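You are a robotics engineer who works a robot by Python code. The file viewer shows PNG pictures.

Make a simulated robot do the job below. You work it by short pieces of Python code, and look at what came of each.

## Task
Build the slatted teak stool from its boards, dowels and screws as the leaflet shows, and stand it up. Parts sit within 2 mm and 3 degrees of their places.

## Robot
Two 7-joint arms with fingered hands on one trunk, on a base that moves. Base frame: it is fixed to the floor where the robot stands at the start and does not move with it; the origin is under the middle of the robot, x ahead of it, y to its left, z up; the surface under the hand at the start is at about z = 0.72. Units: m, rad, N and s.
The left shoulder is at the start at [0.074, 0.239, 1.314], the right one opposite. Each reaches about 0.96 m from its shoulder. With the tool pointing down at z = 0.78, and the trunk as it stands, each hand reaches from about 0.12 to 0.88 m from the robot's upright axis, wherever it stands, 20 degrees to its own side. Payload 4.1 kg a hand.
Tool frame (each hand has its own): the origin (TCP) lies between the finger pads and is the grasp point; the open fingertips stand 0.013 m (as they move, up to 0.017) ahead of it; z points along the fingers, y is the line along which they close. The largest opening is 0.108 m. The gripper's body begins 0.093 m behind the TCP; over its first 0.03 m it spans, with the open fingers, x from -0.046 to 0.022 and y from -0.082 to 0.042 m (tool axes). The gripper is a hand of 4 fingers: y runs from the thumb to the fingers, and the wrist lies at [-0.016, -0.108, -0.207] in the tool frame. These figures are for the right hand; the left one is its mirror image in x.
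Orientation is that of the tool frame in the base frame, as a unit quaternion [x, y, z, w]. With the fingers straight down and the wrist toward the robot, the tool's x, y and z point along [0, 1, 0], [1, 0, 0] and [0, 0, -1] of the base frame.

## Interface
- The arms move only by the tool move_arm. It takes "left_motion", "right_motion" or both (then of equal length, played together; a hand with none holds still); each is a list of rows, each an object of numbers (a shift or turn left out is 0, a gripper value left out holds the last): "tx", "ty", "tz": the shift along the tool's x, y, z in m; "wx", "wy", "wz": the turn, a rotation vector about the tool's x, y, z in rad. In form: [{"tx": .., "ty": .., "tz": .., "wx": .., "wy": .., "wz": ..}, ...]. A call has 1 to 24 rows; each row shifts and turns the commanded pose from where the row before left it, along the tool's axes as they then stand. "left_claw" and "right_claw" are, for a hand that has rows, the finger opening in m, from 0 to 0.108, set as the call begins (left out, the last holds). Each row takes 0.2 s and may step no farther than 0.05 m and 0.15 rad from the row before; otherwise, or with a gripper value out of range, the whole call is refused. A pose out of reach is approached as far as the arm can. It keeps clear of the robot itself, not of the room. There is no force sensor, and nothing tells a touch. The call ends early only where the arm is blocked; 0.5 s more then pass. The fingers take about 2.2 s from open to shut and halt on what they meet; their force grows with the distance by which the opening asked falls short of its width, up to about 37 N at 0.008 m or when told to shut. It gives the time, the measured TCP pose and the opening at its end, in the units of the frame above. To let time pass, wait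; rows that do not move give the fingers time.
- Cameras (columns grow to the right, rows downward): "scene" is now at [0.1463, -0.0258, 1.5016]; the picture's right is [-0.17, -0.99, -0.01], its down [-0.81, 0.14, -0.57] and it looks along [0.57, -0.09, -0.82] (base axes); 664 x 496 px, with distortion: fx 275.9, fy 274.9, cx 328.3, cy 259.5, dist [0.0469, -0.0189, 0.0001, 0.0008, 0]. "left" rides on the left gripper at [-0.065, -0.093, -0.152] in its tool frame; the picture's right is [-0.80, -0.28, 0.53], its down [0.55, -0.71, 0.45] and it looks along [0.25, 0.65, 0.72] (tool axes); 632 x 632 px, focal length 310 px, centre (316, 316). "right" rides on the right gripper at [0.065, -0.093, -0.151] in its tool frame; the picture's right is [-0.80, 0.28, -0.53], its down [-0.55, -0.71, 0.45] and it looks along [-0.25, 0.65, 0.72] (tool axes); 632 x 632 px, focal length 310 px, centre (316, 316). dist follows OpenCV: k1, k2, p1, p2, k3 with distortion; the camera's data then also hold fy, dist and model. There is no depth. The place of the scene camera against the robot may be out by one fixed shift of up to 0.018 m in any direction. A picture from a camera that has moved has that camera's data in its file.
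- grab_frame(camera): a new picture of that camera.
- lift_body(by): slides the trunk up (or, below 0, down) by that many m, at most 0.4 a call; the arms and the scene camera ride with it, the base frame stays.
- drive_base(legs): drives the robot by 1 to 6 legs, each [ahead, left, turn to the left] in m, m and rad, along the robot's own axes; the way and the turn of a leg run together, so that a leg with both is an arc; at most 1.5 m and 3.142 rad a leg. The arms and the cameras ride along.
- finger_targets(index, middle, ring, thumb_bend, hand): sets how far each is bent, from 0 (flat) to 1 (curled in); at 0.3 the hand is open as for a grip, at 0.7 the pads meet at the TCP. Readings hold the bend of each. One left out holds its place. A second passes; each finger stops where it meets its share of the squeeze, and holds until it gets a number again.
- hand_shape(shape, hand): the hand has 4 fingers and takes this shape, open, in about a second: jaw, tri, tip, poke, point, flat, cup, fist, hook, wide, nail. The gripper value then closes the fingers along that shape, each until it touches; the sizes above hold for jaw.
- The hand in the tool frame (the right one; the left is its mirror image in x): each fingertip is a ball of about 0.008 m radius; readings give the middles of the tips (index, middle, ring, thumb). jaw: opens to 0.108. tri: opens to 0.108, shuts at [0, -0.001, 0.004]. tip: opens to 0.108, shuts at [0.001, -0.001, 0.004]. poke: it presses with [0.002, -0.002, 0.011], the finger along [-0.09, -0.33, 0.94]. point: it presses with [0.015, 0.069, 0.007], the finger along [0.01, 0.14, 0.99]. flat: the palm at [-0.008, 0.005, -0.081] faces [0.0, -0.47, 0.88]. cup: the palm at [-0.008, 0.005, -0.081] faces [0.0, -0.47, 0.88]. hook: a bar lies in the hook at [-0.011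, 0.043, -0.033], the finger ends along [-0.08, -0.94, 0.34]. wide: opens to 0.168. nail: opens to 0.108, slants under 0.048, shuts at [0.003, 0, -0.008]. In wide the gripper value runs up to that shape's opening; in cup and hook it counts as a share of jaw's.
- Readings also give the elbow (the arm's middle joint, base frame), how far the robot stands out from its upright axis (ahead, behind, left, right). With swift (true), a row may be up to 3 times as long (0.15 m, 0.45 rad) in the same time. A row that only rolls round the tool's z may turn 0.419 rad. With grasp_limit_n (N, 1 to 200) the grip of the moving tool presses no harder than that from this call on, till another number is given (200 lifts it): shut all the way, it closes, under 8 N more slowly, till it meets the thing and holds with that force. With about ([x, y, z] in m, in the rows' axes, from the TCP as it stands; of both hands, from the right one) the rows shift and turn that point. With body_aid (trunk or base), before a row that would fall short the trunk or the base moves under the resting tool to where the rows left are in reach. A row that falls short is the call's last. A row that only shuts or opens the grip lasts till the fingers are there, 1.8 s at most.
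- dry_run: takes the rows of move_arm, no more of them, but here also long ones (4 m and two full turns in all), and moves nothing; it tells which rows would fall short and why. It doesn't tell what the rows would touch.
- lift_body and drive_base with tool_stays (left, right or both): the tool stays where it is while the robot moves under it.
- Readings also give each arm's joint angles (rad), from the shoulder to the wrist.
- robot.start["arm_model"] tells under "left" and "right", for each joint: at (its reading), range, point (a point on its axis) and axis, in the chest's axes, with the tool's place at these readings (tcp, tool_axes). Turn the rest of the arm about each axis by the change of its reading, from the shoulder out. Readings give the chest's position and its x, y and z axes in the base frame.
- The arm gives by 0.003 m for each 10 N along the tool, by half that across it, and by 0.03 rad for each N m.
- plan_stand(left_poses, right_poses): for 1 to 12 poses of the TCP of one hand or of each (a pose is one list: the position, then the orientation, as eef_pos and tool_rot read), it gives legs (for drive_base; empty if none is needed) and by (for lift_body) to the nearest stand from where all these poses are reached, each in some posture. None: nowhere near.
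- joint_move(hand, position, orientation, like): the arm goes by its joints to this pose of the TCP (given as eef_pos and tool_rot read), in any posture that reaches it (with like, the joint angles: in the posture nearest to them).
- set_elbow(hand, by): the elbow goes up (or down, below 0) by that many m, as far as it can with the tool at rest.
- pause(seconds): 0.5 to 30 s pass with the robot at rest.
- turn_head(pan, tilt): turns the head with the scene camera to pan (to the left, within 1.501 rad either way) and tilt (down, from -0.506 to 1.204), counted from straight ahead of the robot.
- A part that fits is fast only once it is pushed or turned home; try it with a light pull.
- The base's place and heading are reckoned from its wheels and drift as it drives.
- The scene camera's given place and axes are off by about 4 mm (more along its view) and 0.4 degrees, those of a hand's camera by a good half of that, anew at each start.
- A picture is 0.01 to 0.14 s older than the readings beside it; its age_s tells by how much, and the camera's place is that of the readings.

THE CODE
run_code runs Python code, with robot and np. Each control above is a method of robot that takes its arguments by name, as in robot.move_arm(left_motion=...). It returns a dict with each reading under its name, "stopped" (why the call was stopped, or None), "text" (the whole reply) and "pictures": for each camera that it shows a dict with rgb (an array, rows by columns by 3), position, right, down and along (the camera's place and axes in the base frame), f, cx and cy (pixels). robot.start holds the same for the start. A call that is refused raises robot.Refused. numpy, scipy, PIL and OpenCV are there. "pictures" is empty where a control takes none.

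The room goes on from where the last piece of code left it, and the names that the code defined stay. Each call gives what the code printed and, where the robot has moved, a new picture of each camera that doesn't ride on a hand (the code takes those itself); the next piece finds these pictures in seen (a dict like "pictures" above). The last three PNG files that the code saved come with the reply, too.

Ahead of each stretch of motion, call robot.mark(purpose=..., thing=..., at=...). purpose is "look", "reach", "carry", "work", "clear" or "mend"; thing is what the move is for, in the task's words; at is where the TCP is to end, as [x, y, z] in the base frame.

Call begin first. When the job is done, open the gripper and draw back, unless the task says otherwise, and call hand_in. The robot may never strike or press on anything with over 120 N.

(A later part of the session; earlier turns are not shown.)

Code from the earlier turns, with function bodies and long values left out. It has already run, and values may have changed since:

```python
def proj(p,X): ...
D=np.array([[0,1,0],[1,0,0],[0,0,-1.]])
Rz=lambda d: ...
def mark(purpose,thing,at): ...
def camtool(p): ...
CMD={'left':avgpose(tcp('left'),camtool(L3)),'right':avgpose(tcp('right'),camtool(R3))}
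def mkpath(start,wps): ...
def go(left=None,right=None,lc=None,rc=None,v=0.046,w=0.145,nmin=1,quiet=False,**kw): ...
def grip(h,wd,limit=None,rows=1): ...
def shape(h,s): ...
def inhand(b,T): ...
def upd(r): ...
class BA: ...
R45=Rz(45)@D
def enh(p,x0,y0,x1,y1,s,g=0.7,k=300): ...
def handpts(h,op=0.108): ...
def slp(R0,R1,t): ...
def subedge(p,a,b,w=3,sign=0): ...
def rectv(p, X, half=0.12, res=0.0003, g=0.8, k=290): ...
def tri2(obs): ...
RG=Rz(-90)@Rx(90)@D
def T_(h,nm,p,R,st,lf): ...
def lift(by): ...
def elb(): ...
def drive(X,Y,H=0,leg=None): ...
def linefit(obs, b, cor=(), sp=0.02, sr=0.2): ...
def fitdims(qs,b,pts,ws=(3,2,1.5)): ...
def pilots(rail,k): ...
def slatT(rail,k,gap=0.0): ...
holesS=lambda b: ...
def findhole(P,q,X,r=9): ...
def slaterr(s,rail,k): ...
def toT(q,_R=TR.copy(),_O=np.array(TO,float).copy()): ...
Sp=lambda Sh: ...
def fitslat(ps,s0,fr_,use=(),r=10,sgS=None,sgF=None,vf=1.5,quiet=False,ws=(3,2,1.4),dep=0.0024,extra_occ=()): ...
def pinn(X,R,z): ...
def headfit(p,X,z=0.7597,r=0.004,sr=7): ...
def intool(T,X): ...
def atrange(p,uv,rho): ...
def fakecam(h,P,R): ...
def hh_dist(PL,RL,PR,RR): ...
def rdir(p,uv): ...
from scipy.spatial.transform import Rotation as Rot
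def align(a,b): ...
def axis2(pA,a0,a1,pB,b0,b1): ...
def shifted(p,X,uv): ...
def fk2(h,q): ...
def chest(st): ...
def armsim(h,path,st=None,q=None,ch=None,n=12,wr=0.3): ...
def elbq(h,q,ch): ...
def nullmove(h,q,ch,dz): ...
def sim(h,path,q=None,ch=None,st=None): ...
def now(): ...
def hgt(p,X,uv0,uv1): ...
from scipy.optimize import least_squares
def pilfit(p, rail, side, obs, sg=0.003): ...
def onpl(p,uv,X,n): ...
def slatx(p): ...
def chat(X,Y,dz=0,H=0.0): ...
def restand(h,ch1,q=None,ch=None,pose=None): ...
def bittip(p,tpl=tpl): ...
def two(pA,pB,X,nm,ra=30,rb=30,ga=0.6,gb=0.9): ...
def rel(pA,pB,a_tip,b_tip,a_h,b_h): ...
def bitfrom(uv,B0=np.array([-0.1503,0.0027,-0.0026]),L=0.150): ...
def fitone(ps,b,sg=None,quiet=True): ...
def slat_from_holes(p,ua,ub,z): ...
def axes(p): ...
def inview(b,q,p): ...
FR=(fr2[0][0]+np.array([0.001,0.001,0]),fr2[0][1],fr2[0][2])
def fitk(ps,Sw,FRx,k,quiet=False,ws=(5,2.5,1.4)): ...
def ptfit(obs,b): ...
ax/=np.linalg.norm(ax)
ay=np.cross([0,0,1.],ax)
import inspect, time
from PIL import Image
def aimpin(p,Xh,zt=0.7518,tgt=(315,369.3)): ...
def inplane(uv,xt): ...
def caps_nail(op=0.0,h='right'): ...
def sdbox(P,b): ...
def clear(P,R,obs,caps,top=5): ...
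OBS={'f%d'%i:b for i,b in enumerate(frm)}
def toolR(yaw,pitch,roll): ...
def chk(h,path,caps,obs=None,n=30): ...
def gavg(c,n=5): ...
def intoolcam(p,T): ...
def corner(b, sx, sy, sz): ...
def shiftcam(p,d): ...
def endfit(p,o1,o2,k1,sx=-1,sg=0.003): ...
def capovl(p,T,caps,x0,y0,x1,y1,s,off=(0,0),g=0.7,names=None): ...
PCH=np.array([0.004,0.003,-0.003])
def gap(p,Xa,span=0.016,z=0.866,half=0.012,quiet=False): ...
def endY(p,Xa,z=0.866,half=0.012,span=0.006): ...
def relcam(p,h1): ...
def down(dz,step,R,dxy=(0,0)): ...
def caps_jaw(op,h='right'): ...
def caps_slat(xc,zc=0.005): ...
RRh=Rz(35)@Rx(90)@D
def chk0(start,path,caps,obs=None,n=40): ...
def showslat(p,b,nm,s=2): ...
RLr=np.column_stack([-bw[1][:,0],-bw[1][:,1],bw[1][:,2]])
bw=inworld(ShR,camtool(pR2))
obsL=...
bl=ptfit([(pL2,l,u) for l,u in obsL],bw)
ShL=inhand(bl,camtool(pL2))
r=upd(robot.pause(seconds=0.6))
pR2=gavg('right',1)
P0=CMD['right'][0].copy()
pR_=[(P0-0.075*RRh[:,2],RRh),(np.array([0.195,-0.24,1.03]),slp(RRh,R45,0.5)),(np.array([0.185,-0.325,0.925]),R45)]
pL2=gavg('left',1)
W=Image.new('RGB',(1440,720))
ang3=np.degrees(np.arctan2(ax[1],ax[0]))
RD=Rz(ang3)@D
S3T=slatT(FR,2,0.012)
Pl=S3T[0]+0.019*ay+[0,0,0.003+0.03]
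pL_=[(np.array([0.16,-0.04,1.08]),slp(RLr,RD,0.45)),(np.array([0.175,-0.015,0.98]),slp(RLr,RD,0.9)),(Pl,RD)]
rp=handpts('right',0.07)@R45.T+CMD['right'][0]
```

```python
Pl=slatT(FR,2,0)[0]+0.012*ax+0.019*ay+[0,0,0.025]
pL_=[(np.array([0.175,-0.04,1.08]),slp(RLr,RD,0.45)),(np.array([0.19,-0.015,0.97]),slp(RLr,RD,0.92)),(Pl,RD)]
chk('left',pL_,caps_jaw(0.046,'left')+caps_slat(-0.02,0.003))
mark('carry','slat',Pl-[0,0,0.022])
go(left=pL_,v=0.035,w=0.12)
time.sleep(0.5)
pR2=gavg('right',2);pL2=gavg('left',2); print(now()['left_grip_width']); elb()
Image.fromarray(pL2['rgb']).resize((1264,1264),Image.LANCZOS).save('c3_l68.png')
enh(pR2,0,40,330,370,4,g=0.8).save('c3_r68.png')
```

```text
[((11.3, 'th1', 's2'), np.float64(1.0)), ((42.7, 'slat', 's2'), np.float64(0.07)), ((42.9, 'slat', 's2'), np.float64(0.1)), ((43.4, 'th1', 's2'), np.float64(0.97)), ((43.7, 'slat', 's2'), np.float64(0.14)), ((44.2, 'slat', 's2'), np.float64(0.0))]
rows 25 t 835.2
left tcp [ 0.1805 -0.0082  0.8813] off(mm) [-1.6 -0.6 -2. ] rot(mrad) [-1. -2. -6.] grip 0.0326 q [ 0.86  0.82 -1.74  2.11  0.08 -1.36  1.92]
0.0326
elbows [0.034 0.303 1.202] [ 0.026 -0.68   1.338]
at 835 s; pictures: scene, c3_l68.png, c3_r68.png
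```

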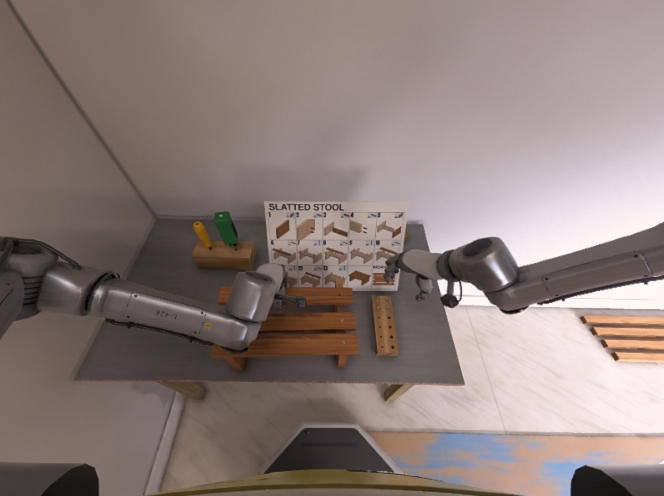

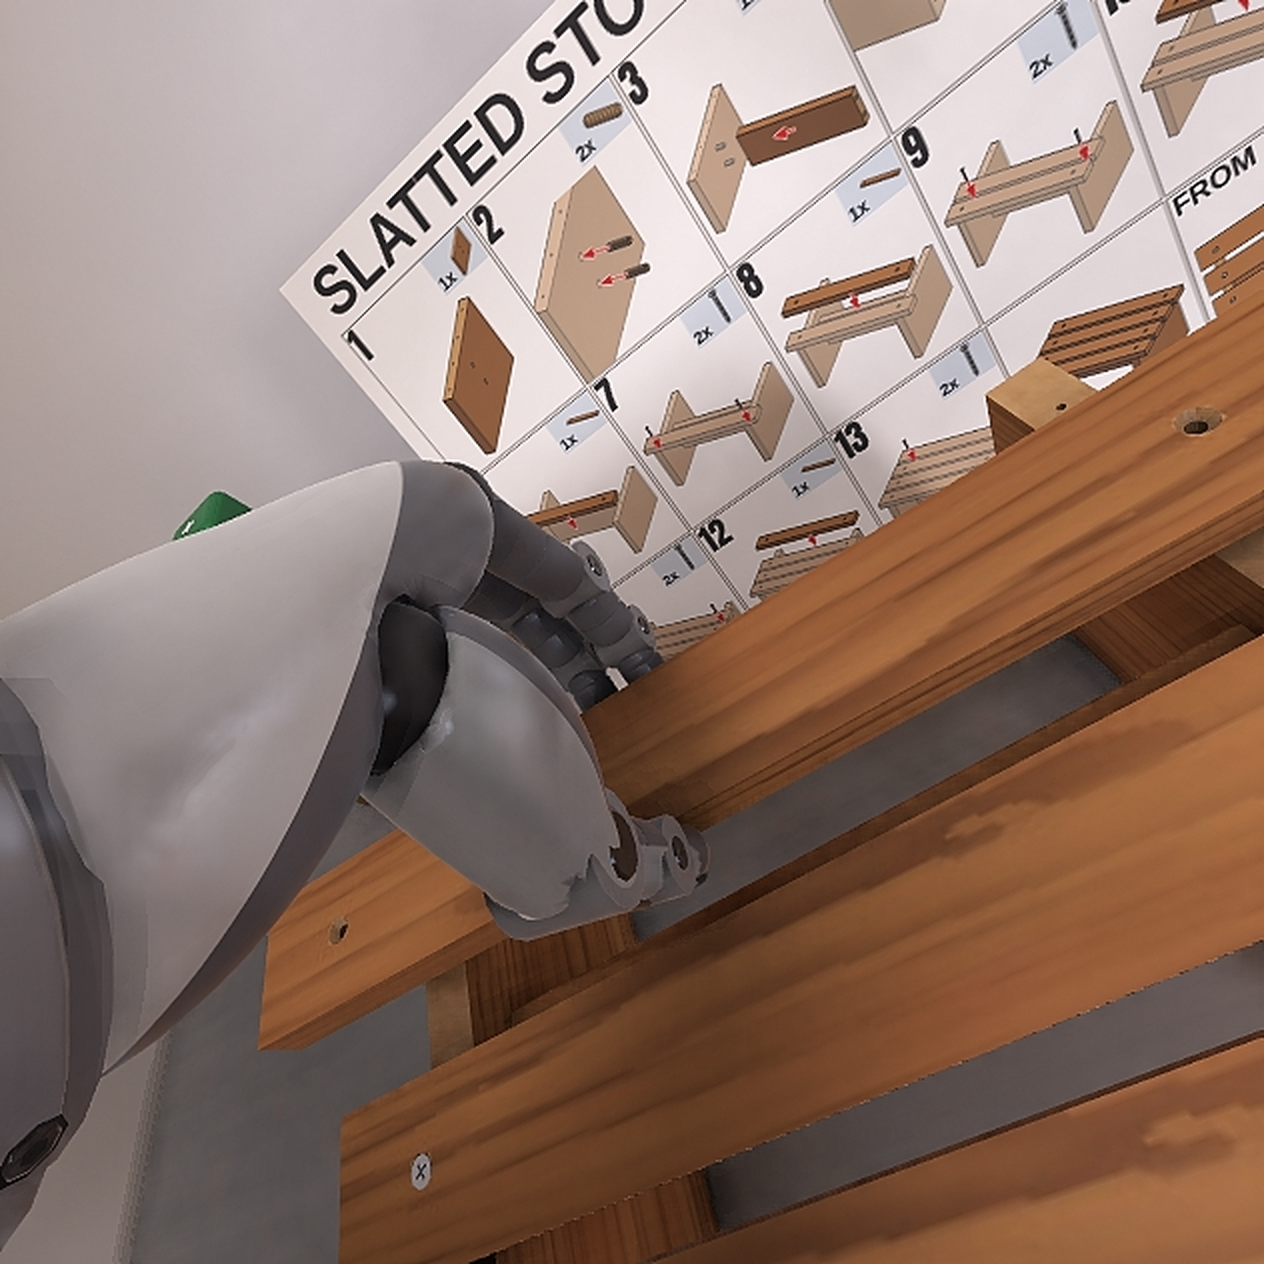

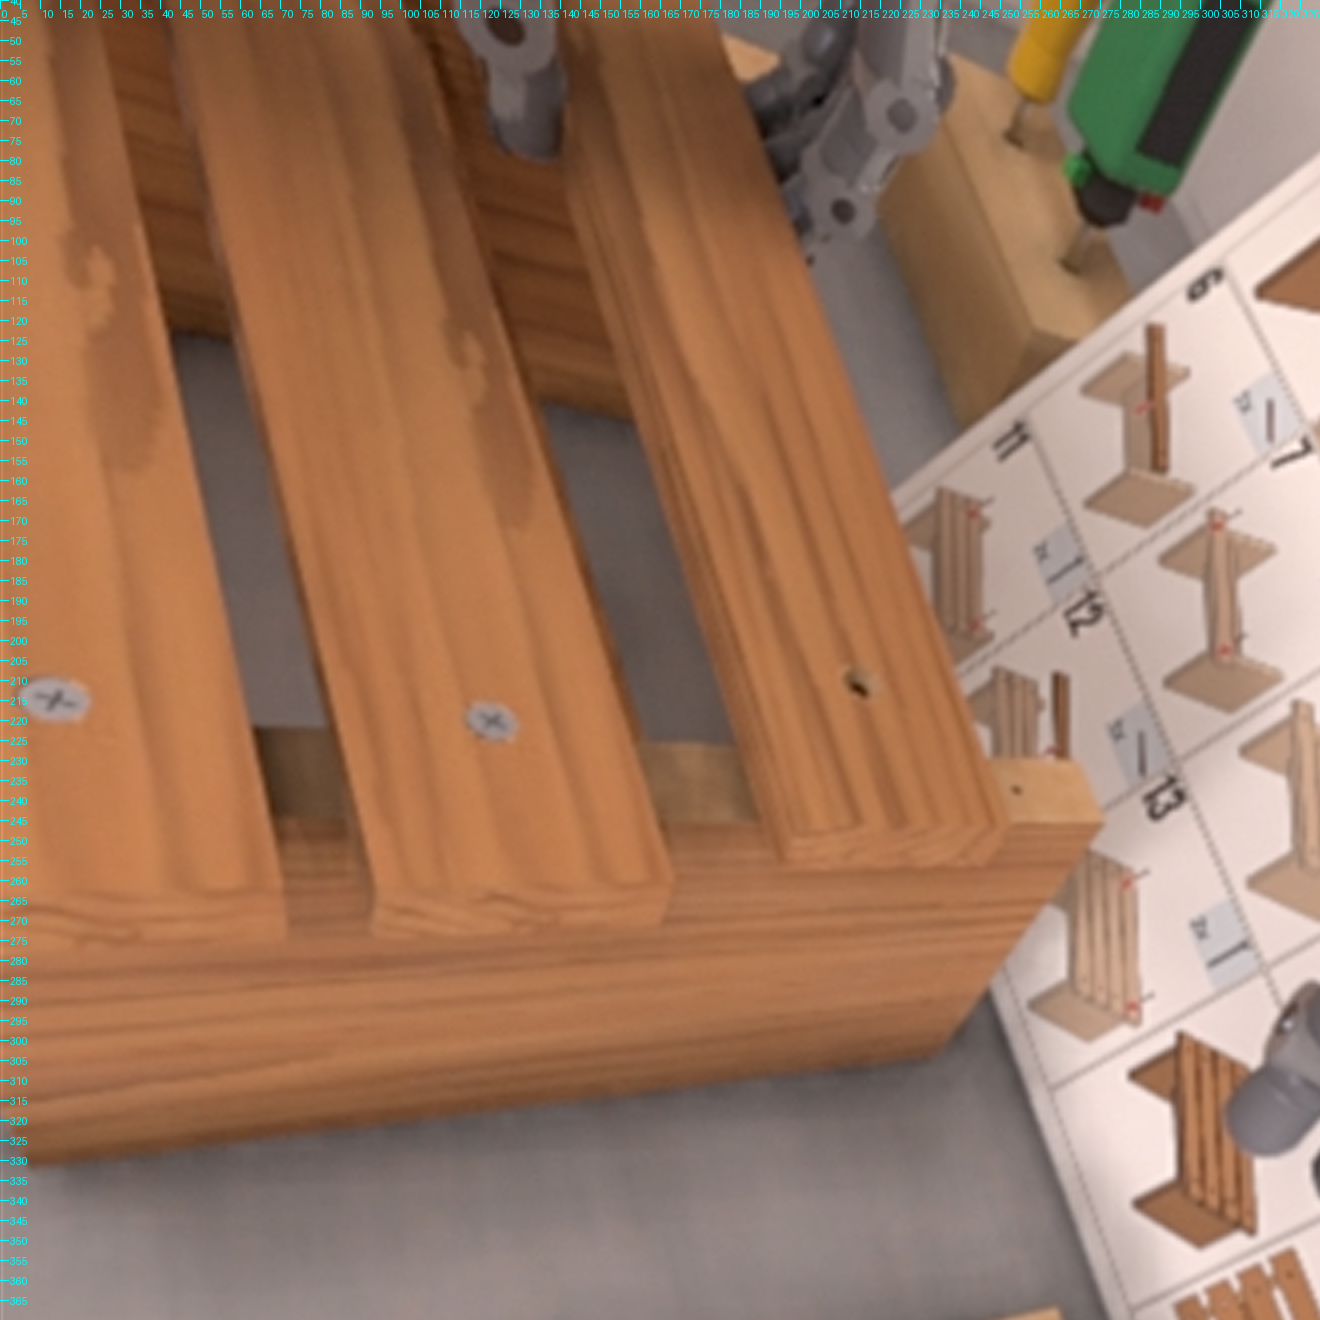

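```python
HX=0.1396/0.175
def adjcam(p,x):
    q=dict(p); q['position']=p['position']+x[:3]; Q=Rot.from_rotvec(x[3:]).as_matrix()
    for k in ['right','down','along']: q[k]=Q@p[k]
    return q
def scr(k,side): return corner(slatT(FR,k,0),(1 if side=='L' else -1)*HX,0,1)
def pil(k,side): return pilots(FR,k)[0 if side=='L' else 1]
def relfit(views,b0,flat=False):
    # views: [(p,[(X,uv)],[((sx,sy,sz),uv)])]
    n=len(views)
    def mk(x): return (b0[0]+x[:3],Rot.from_rotvec(x[3:6]).as_matrix()@b0[1],b0[2])
    def f(x):
        b=mk(x); r=[]
        for i,(p,F,S) in enumerate(views):
            q=adjcam(p,x[6+6*i:12+6*i])
            for X,uv in F: r+=list(proj(q,X)-np.array(uv))
            for c,uv in S: r+=list(proj(q,corner(b,*c))-np.array(uv))
        pr=np.concatenate([np.r_[x[6+6*i:9+6*i]/0.003,x[9+6*i:12+6*i]/0.005] for i in range(n)])
        sp=np.r_[x[:2]/0.03,x[2]/(0.0001 if flat else 0.03),x[3:5]/(0.0003 if flat else 0.1),x[5]/0.1]
        return np.r_[np.array(r)/0.6,pr,sp]
    s_=least_squares(f,np.zeros(6+6*n),x_scale=1e-3); m=len(s_.fun)-6*n-6
    print('res',np.round(s_.fun[:m]*0.6,1).tolist()); print('cams',np.round(s_.x[6:].reshape(n,6)*1000,1))
    return mk(s_.x)
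def off3(b,k):
    o=[]
    for sd,sx in(('L',1),('R',-1)):
        e=corner(b,sx*HX,0,1)-scr(k,sd); o.append(np.array([e@ax,e@ay,e[2]]))
    w=corner(b,0,1,1)-corner(b,0,-1,1); print('L',np.round(o[0]*1000,1),'R',np.round(o[1]*1000,1),'roll',round(np.degrees(w[2]/0.046),1)); return o
S2=slatT(FR,1,0); S3n=slatT(FR,2,0); b0=(S3n[0]+[0.012,0,0.02],S3n[1],S3n[2])
vL=(pL2,[(scr(1,'L'),(210.5,585.3)),(pil(3,'R'),(530.5,203)),(corner(S2,1,1,1),(170.3,560))],[((-HX,0,1),(599,211)),((HX,0,1),(169,465)),((1,-1,1),(129,524)),((1,-1,-1),(150,523.5))])
vR=(pR2,[(scr(0,'R'),(13.7,214.6)),(scr(1,'R'),(122.8,220)),(pil(3,'R'),(254,237.3)),(corner(S2,-1,-1,1),(92.7,260.7)),(corner(S2,-1,1,1),(167.5,259.8))],[((-HX,0,1),(214.6,210.5)),((-1,-1,1),(196.5,247)),((-1,1,1),(252.5,246)),((-1,-1,-1),(194.5,255)),((-1,1,-1),(245.5,256.5))])
b=relfit([vL,vR],b0); o=off3(b,2)
```

```text
res [0.4, 0.6, -0.1, 0.2, -0.3, -0.5, -0.1, -0.1, -0.3, -0.7, -0.4, 0.5, 0.8, -0.1, -0.4, -0.4, -0.5, -0.1, -0.5, 0.0, 1.1, 0.5, 0.5, -0.1, -0.2, -0.5, 1.7, -1.0, -0.6, -0.2, -1.2, 2.2, -0.3, -0.6]
cams [[ 0.   4.6 -0.7  3.2  0.3  7.3]
 [ 2.6 -0.7 -2.6 -1.6  3.4  9.6]]
L [ 9.8  3.1 27.4] R [ 8.6  3.4 14.5] roll 1.5
at 835 s; pictures: none, as the robot has not moved
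```

```python
def moveto(h,b,tgt,gain=1.0):
    Q=tgt[1]@b[1].T; Q=Rot.from_rotvec(Rot.from_matrix(Q).as_rotvec()*gain).as_matrix()
    P,R=CMD[h]; return (tgt[0]+Q@(P-b[0]),Q@R)
tg=(S3n[0]+0.0095*ax+[0,0,0.004],S3n[1],S3n[2])
Pn,Rn=moveto('left',b,tg); print(Pn,np.degrees(Rot.from_matrix(Rn@CMD['left'][1].T).as_rotvec()))
go(left=[(Pn,Rn)],v=0.006,w=0.02)
time.sleep(0.5)
pR2=gavg('right',3);pL2=gavg('left',3)
W=Image.new('RGB',(1500,900)); W.paste(enh(pL2,115,440,245,600,5,g=0.8),(0,0)); W.paste(enh(pL2,480,130,632,300,5,g=0.8),(700,0)); W.save('c3_l69.png')
enh(pR2,100,195,290,285,8,g=0.8).save('c3_r69.png')
```

```text
[ 0.1822 -0.011   0.8655] [-2.6819  1.2926  0.289 ]
rows 5 t 837.5
left tcp [ 0.1807 -0.0096  0.8633] off(mm) [-1.5  1.4 -2.2] rot(mrad) [ 4. -3. -5.] grip 0.0326 q [ 0.83  0.81 -1.73  2.06  0.06 -1.29  1.93]
at 837 s; pictures: scene, c3_l69.png, c3_r69.png
```

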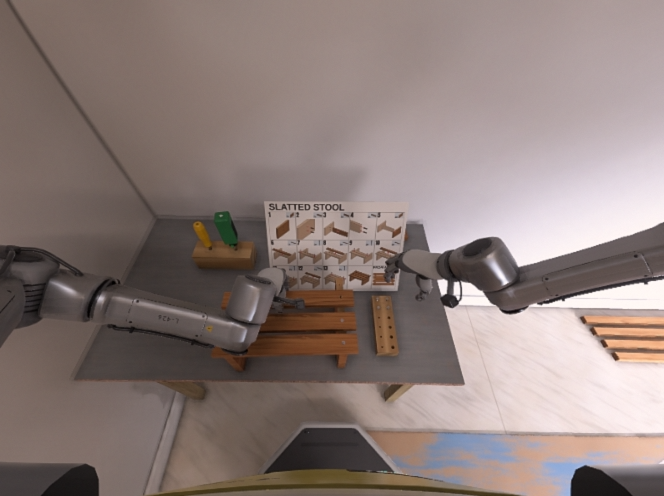

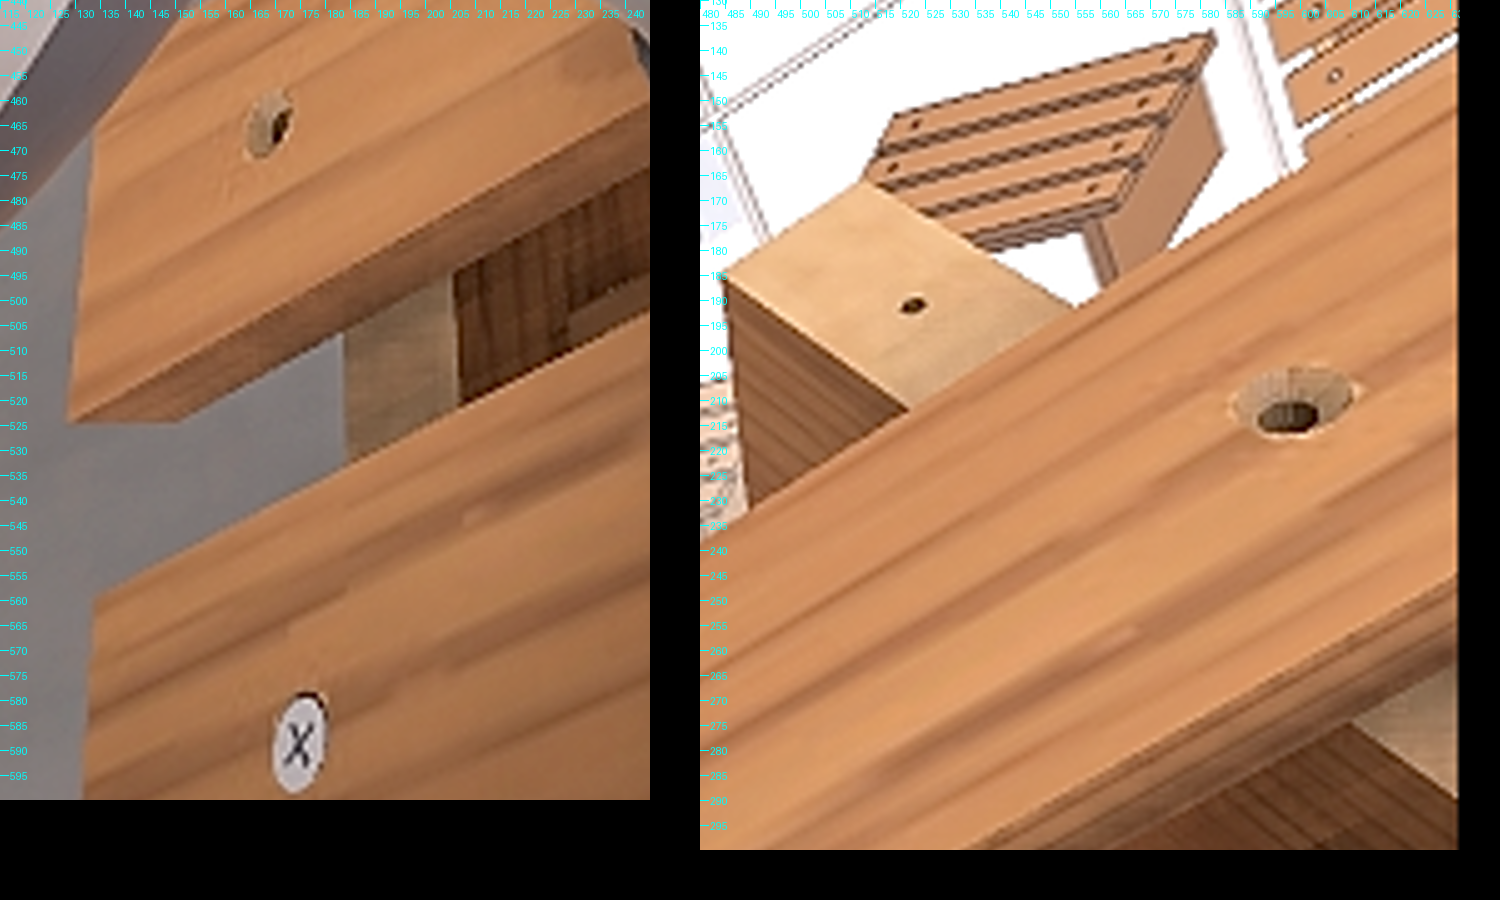

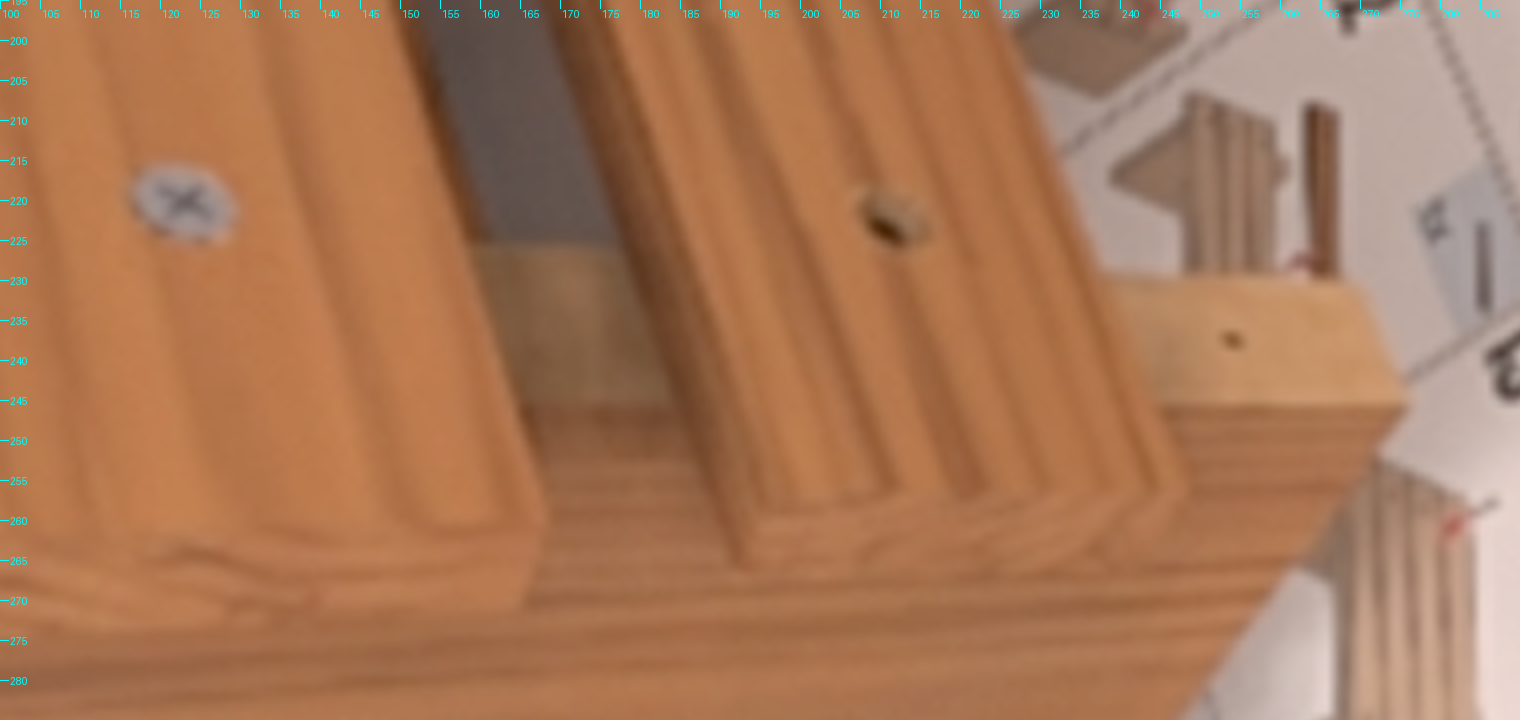

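```python
vL=(pL2,[(scr(1,'L'),(174.4,588.3)),(pil(3,'R'),(522.5,190.8)),(corner(S2,1,1,1),(133.5,559.3))],[((-HX,0,1),(598.7,210.4)),((HX,0,1),(168.7,464.7)),((1,-1,1),(128.2,524.3)),((1,-1,-1),(150.5,524))])
vR=(pR2,[(scr(0,'R'),(13.7,214.6)),(scr(1,'R'),(122.9,220.2)),(pil(3,'R'),(254,237.3)),(corner(S2,-1,-1,1),(92.7,260.9)),(corner(S2,-1,1,1),(168,260.3))],[((-HX,0,1),(211.4,222.4)),((-1,-1,1),(195,258.5)),((-1,1,1),(249,256.5)),((-1,-1,-1),(192.7,266.3))])
b=relfit([vL,vR],tg); o=off3(b,2)
```

```text
res [0.5, -0.1, 0.1, 0.3, -0.4, 0.3, -0.2, -0.2, -0.3, -0.3, 0.2, 0.5, 0.1, -0.3, -0.4, -0.2, -0.4, -0.2, -0.4, 0.0, 1.3, 0.5, 0.2, -0.5, -0.2, -0.2, 1.3, -1.2, -0.5, -0.4, -1.3, 2.1]
cams [[-1.2  3.7 -1.3  3.8  0.4  9. ]
 [ 2.3 -0.2 -2.8 -2.3  3.   8.2]]
L [6.9 0.1 4.7] R [8.2 0.1 3. ] roll 0.3
at 837 s; pictures: none, as the robot has not moved
```

```python
tg=(S3n[0]+0.0085*ax+[0,0,-0.0005],S3n[1],S3n[2])
Pn,Rn=moveto('left',b,tg); print(Pn-CMD['left'][0])
go(left=[(Pn,Rn)],v=0.002,w=0.02)
time.sleep(0.3)
pRa=gavg('right',2)
mark('clear','slat',[0.298,0.217,0.965])
grip('left',0.049)
time.sleep(0.2)
pR2=gavg('right',2);pL2=gavg('left',2)
W=Image.new('RGB',(1520,1000)); W.paste(enh(pRa,100,205,290,267,8,g=0.8),(0,0)); W.paste(enh(pR2,100,205,290,267,8,g=0.8),(0,500)); W.save('c3_r70.png')
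W=Image.new('RGB',(1500,900)); W.paste(enh(pL2,115,440,245,600,5,g=0.8),(0,0)); W.paste(enh(pL2,270,330,420,480,5,g=0.8),(700,0)); W.save('c3_l70.png')
```

```text
[ 0.001  -0.0001 -0.0045]
rows 3 t 839.3
left tcp [ 0.1794 -0.01    0.8593] off(mm) [-3.8  1.1 -1.8] rot(mrad) [ 3. -5.  2.] grip 0.0326 q [ 0.82  0.81 -1.73  2.05  0.06 -1.28  1.94]
left grip 0.0494 bend [0.52, 0.52, 0.52, 0.52] tips [[-0.0076, 0.0317, 0.0044], [0.0103, 0.0319, 0.004], [0.0264, 0.0326, 0.0001], [0.0029, -0.0326, 0.003]]
at 841 s; pictures: scene, c3_r70.png, c3_l70.png
```

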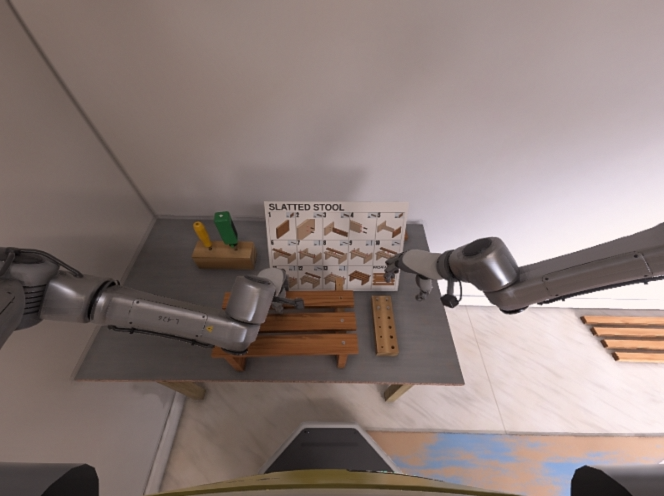

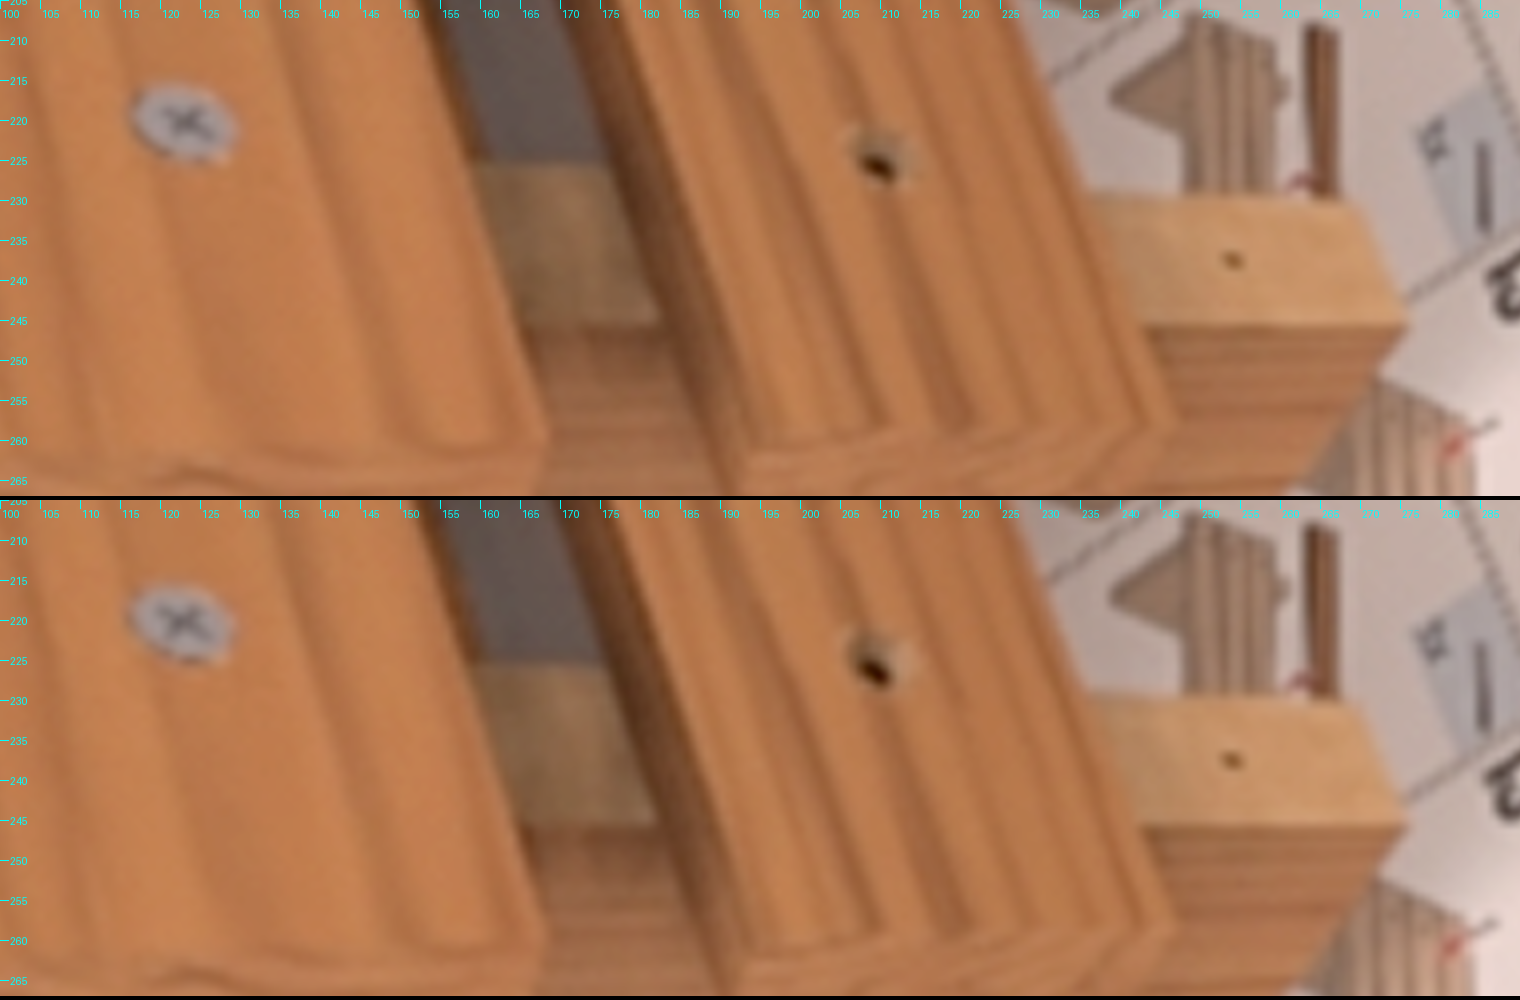

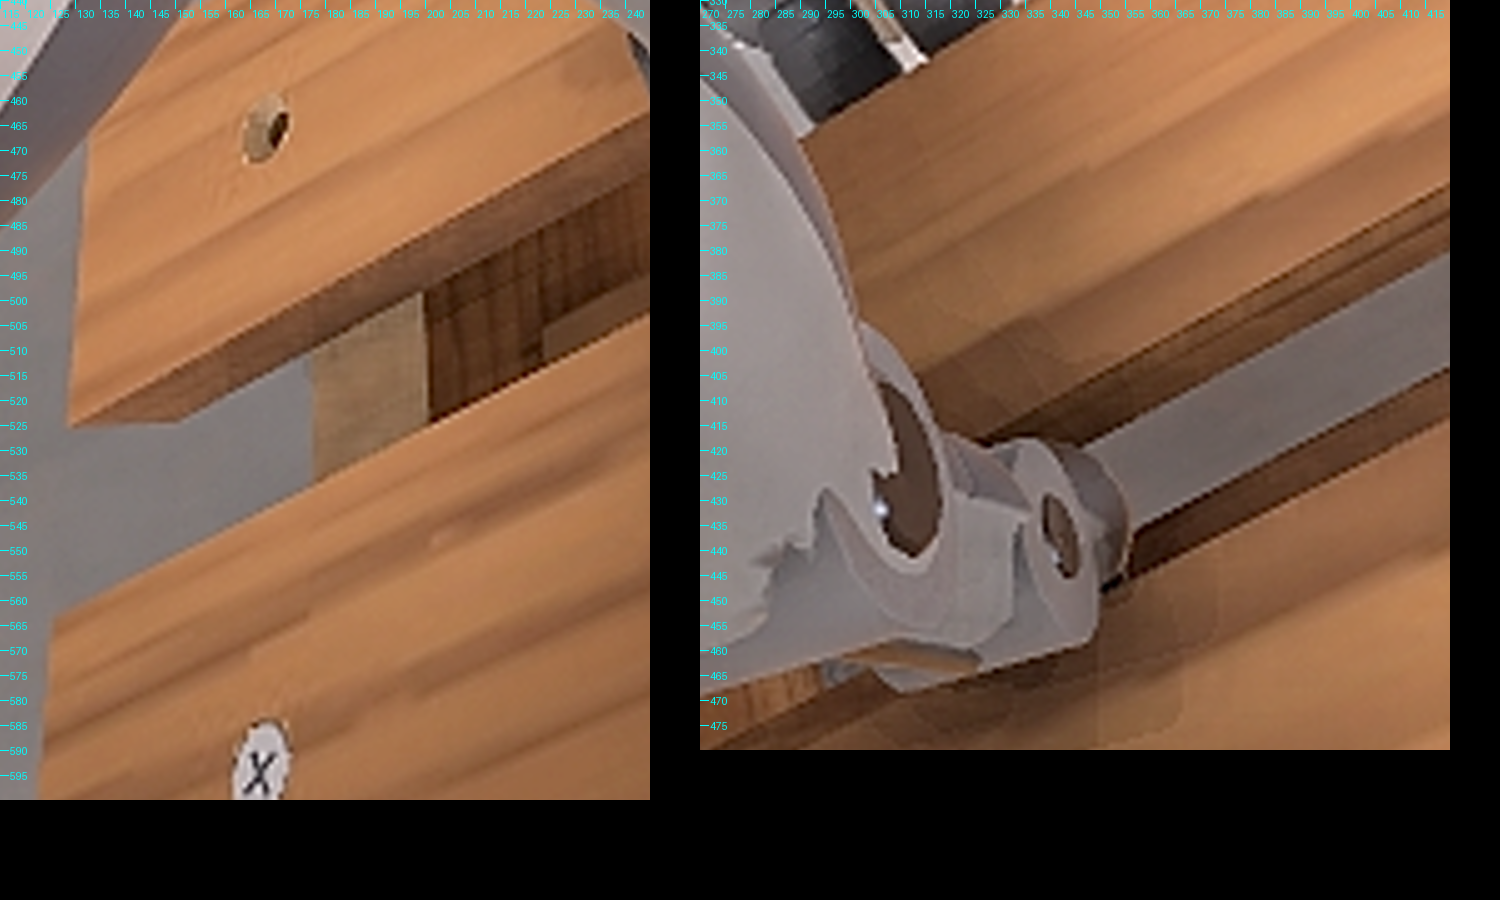

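```python
P0,R0=CMD['left']
go(left=[(P0+[0.0008,0,0.035],R0)],v=0.012)
time.sleep(0.2)
pL3=gavg('left',2); pR3=gavg('right',2)
XA=np.array([0.2102,-0.2898,0.7597]); Pg=XA-R45@PCH
mark('reach','screw',Pg)
shape('right','nail')
VW3=(np.array([0.298,0.217,0.965]),Rz(-20)@RG)
pL_=[(np.array([0.21,0.07,0.95]),slp(R0,VW3[1],0.3)),(np.array([0.27,0.18,0.975]),slp(R0,VW3[1],0.8)),VW3]
OBS['s3']=(S3n[0]+0.008*ax,S3n[1],S3n[2])
chk('left',pL_,caps_jaw(0.06,'left')); sim('left',pL_,st=now())
pR_=[(np.array([Pg[0]-0.003,Pg[1]-0.005,0.84]),R45),(Pg+[0,0,0.03],R45),(Pg+[0,0,0.007],R45)]
chk('right',pR_,caps_nail(0.018),{k:v for k,v in OBS.items() if k not in('A','rack')})
```

```text
rows 3 t 841.8
left tcp [ 0.1803 -0.0114  0.8941] off(mm) [-3.7 -0.3 -2. ] rot(mrad) [ 1. -2.  2.] grip 0.0487 q [ 0.87  0.84 -1.72  2.14  0.11 -1.33  1.92]
right nail 0.1025 [[0.0012, 0.0568, 0.0049], [-0.0101, -0.0048, -0.0462], [-0.027, -0.007, -0.0577], [-0.0068, -0.0612, 0.0023]]
[((19.2, 'th1', 's3'), np.float64(0.0)), ((24.1, 'th1', 's3'), np.float64(0.03)), ((29.4, 'th1', 's3'), np.float64(0.07)), ((35.0, 'th1', 's3'), np.float64(0.1)), ((40.3, 'th1', 's3'), np.float64(0.14)), ((45.2, 'th1', 's3'), np.float64(0.17))]
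  [0.21 0.07 0.95] [ 0.94  1.05 -1.91  2.14 -0.46 -1.21  1.67] elb [0.017 0.387 1.264] wr [0.03 0.1  1.1 ] mg 0.37 j4
  [0.27  0.18  0.975] [ 1.03  1.21 -2.07  1.55 -1.74 -1.04  1.95] elb [-0.004  0.419  1.316] wr [0.08 0.31 1.01] mg 0.49 j3
  [0.298 0.217 0.965] [ 1.05  1.09 -2.12  1.14 -2.1  -1.28  2.02] elb [0.024 0.391 1.295] wr [0.14 0.39 0.98] mg 0.45 j3
[((8.8, 'th1', 'C'), np.float64(1.0)), ((13.1, 'th1', 'C'), np.float64(0.97)), ((18.0, 'idx1', 'B'), np.float64(0.93)), ((23.0, 'idx1', 'B'), np.float64(0.9)), ((28.2, 'idx1', 'B'), np.float64(0.86)), ((33.6, 'idx1', 'B'), np.float64(0.83))]
at 843 s; pictures: scene
```

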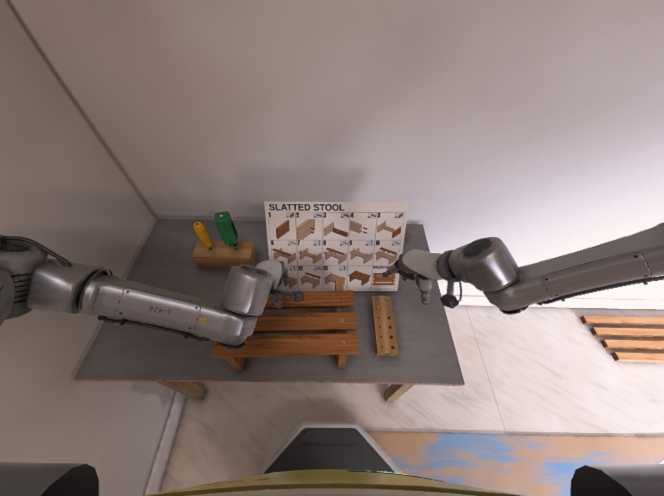

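```python
go(left=pL_,right=pR_,rc=0.018)
time.sleep(0.4)
pR2=gavg('right',2); T=camtool(pR2)
Xh,uv,sc=headfit(pR2,XA); print(Xh,uv,sc,intool(T,Xh)); elb()
enh(pR2,265,330,355,410,11).save('c3_r71.png')
```

```text
rows 18 t 847.6
left tcp [0.2964 0.2176 0.9648] off(mm) [-1.6  0.6 -0.2] rot(mrad) [-0.  0. -8.] grip 0.0487 q [ 1.    1.12 -2.04  1.16 -2.17 -1.27  2.02]
right tcp [ 0.2102 -0.2967  0.7646] off(mm) [-0.7 -1.9  0.9] rot(mrad) [-4. -4. -1.] grip 0.0185 q [ 0.83  0.82 -1.84  1.52 -0.33 -0.29  1.64]
[ 0.2092 -0.2907  0.7597] [302.3612 372.8241] 0.17699511 [0.005  0.0033 0.0046]
elbows [0.002 0.377 1.295] [ 0.023 -0.626  1.192]
at 848 s; pictures: scene, c3_r71.png
```

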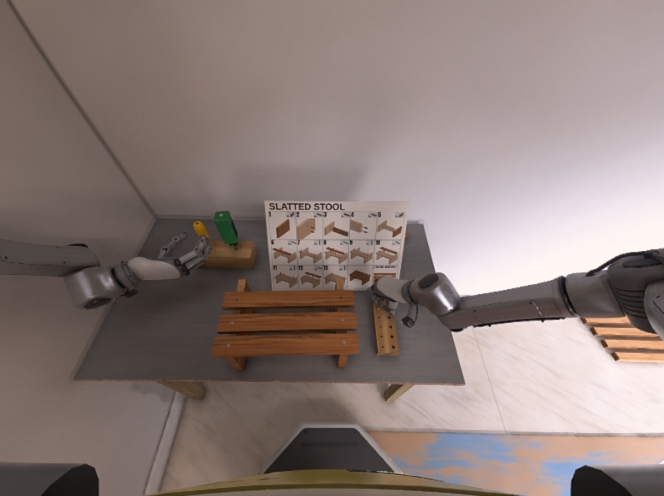

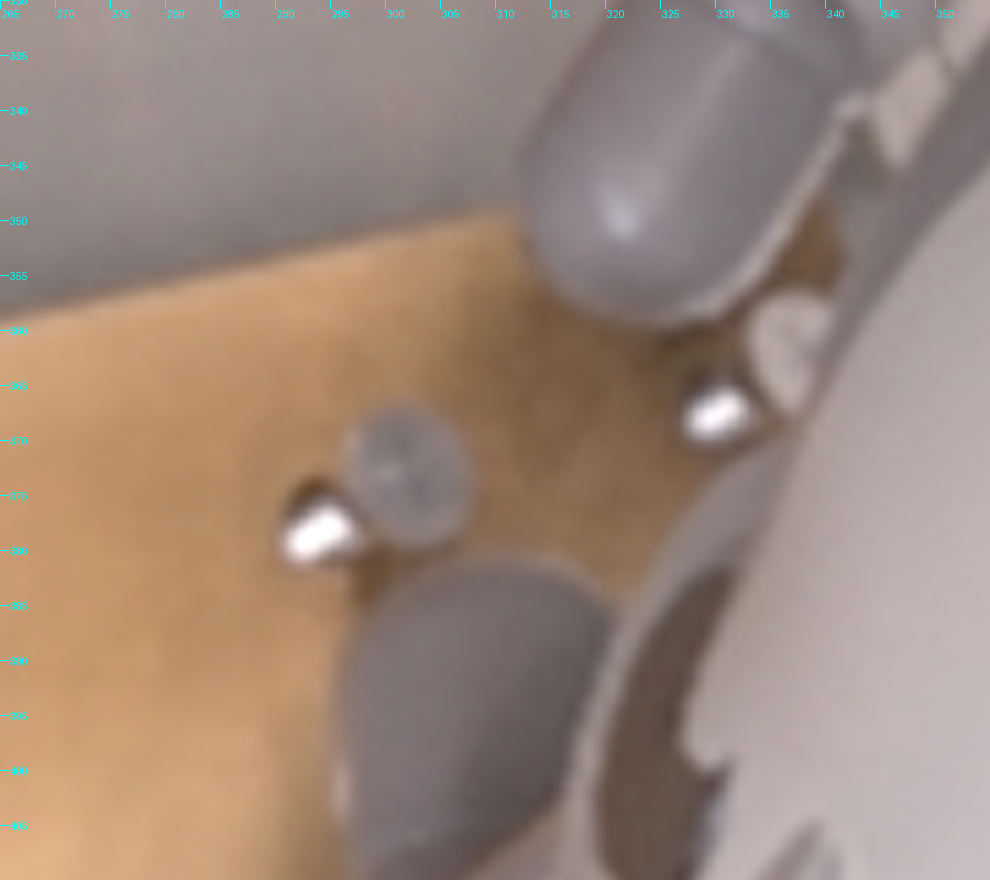

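```python
PCH=np.array([0.0036,0.0028,-0.0033])
Pc=CMD['right'][0]+T[1]@(intool(T,Xh)-PCH)+0.3*(T[0]-CMD['right'][0])
go(right=[(Pc,R45)],v=0.005)
time.sleep(0.4)
pR2=gavg('right',2); T=camtool(pR2)
Xh,uv,sc=headfit(pR2,Xh,sr=4); print(Xh,uv,sc,intool(T,Xh),proj(pR2,T[0]+T[1]@PCH))
enh(pR2,275,335,345,405,12).save('c3_r72.png')
```

```text
rows 2 t 848.5
right tcp [ 0.21   -0.2958  0.7569] off(mm) [-0.1 -1.8  0.9] rot(mrad) [-4. -4. -1.] grip 0.0185 q [ 0.81  0.81 -1.83  1.5  -0.34 -0.28  1.64]
[ 0.2109 -0.2903  0.7597] [310.9071 369.0477] 0.1921745 [ 0.0034  0.0044 -0.0023] [310.6523 370.5317]
at 848 s; pictures: scene, c3_r72.png
```

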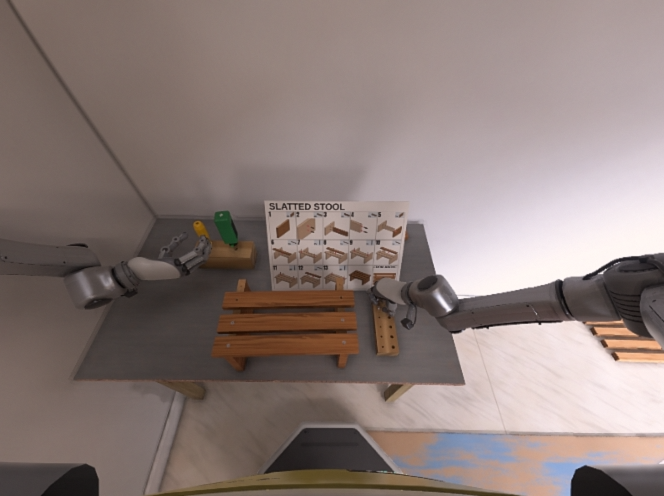

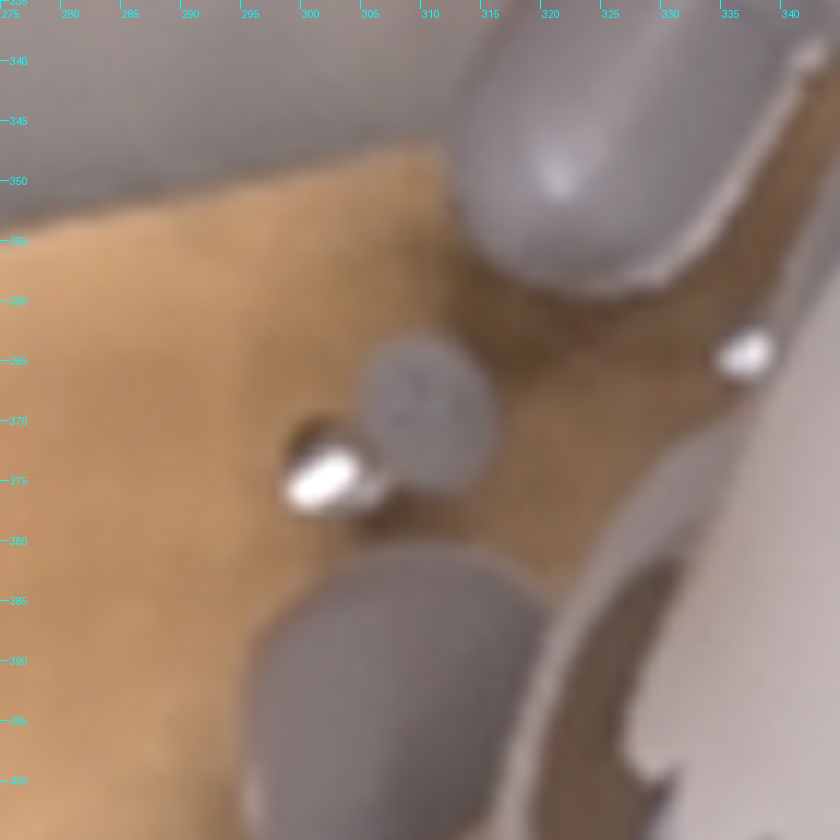

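```python
r=grip('right',0.0,limit=5)
time.sleep(0.4)
pRa=gavg('right',1)
mark('carry','screw',[0.173,0.11,0.885])
go(right=[(CMD['right'][0]+[0,0,0.04],R45)],v=0.008)
time.sleep(0.4)
pR2=gavg('right',2); print(now()['right_fingertips'],now()['right_grip_width'])
W=Image.new('RGB',(1440,720)); W.paste(enh(pRa,265,330,355,420,8),(0,0)); W.paste(enh(pR2,265,330,355,420,8),(720,0)); W.save('c3_r73.png')
```

```text
right grip 0.0 bend [0.74, 0.96, 0.98, 0.29] tips [[0.0043, 0.0064, -0.0084], [-0.0096, -0.0043, -0.056], [-0.0273, -0.0075, -0.0642], [0.0016, -0.0085, -0.0078]]
rows 7 t 851.7
right tcp [ 0.21   -0.2954  0.7961] off(mm) [-0.2 -1.4  0.1] rot(mrad) [-4. -4. -1.] grip 0.0 q [ 0.91  0.87 -1.91  1.63 -0.3  -0.33  1.67]
[[0.0037, 0.005, -0.0072], [-0.0082, -0.0034, -0.0621], [-0.0275, -0.0061, -0.0685], [0.0019, -0.0074, -0.0093]] 0.0
at 852 s; pictures: scene, c3_r73.png
```

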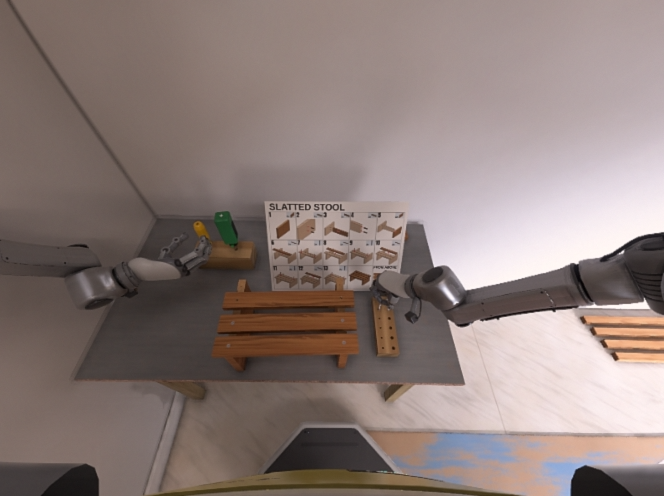

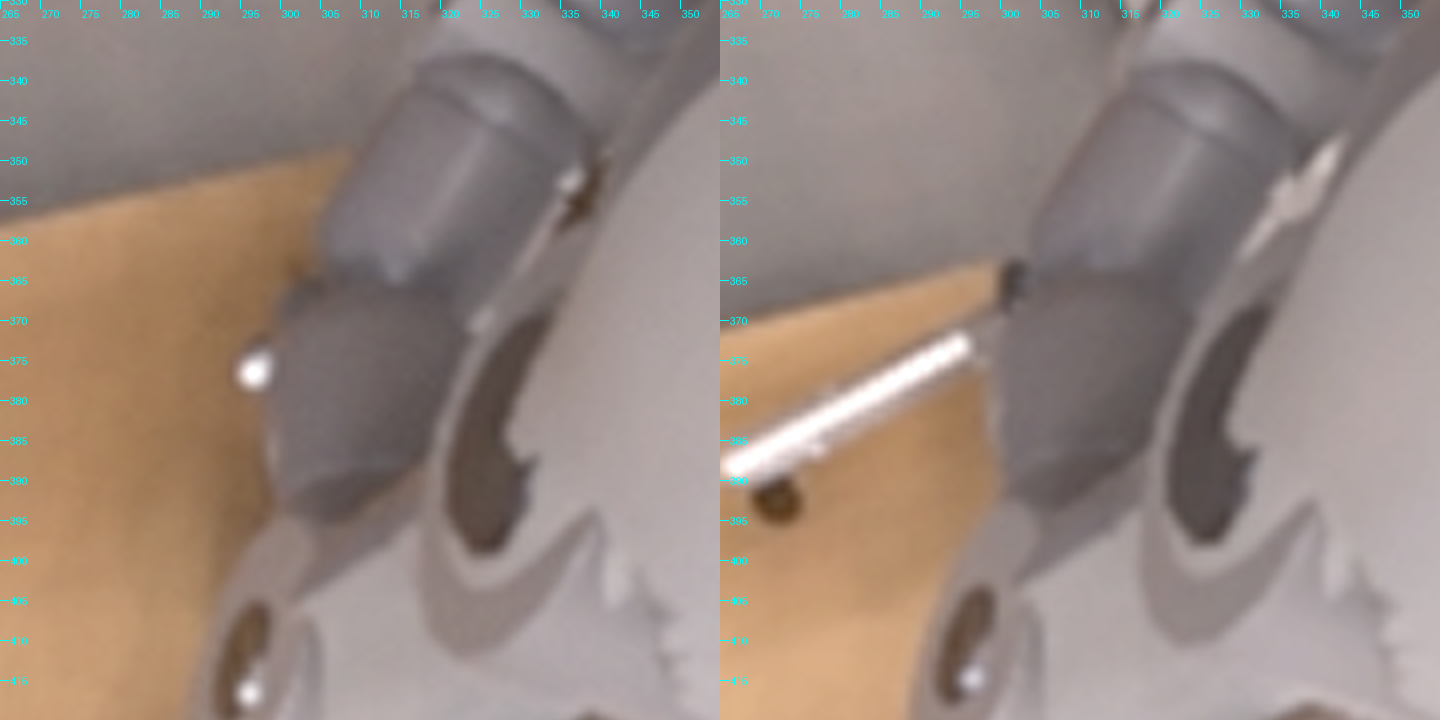

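```python
time.sleep(1.0)
pRb=gavg('right',3); pS=gavg('scene',4)
W=Image.new('RGB',(1500,720)); W.paste(enh(pRb,240,345,330,425,9,g=0.9),(0,0)); W.paste(enh(pS,362,282,407,327,15),(820,0)); W.save('c3_r74.png')
T=camtool(pRb); AR=intoolcam(pRb,T)
```

```text
at 852 s; pictures: c3_r74.png
```

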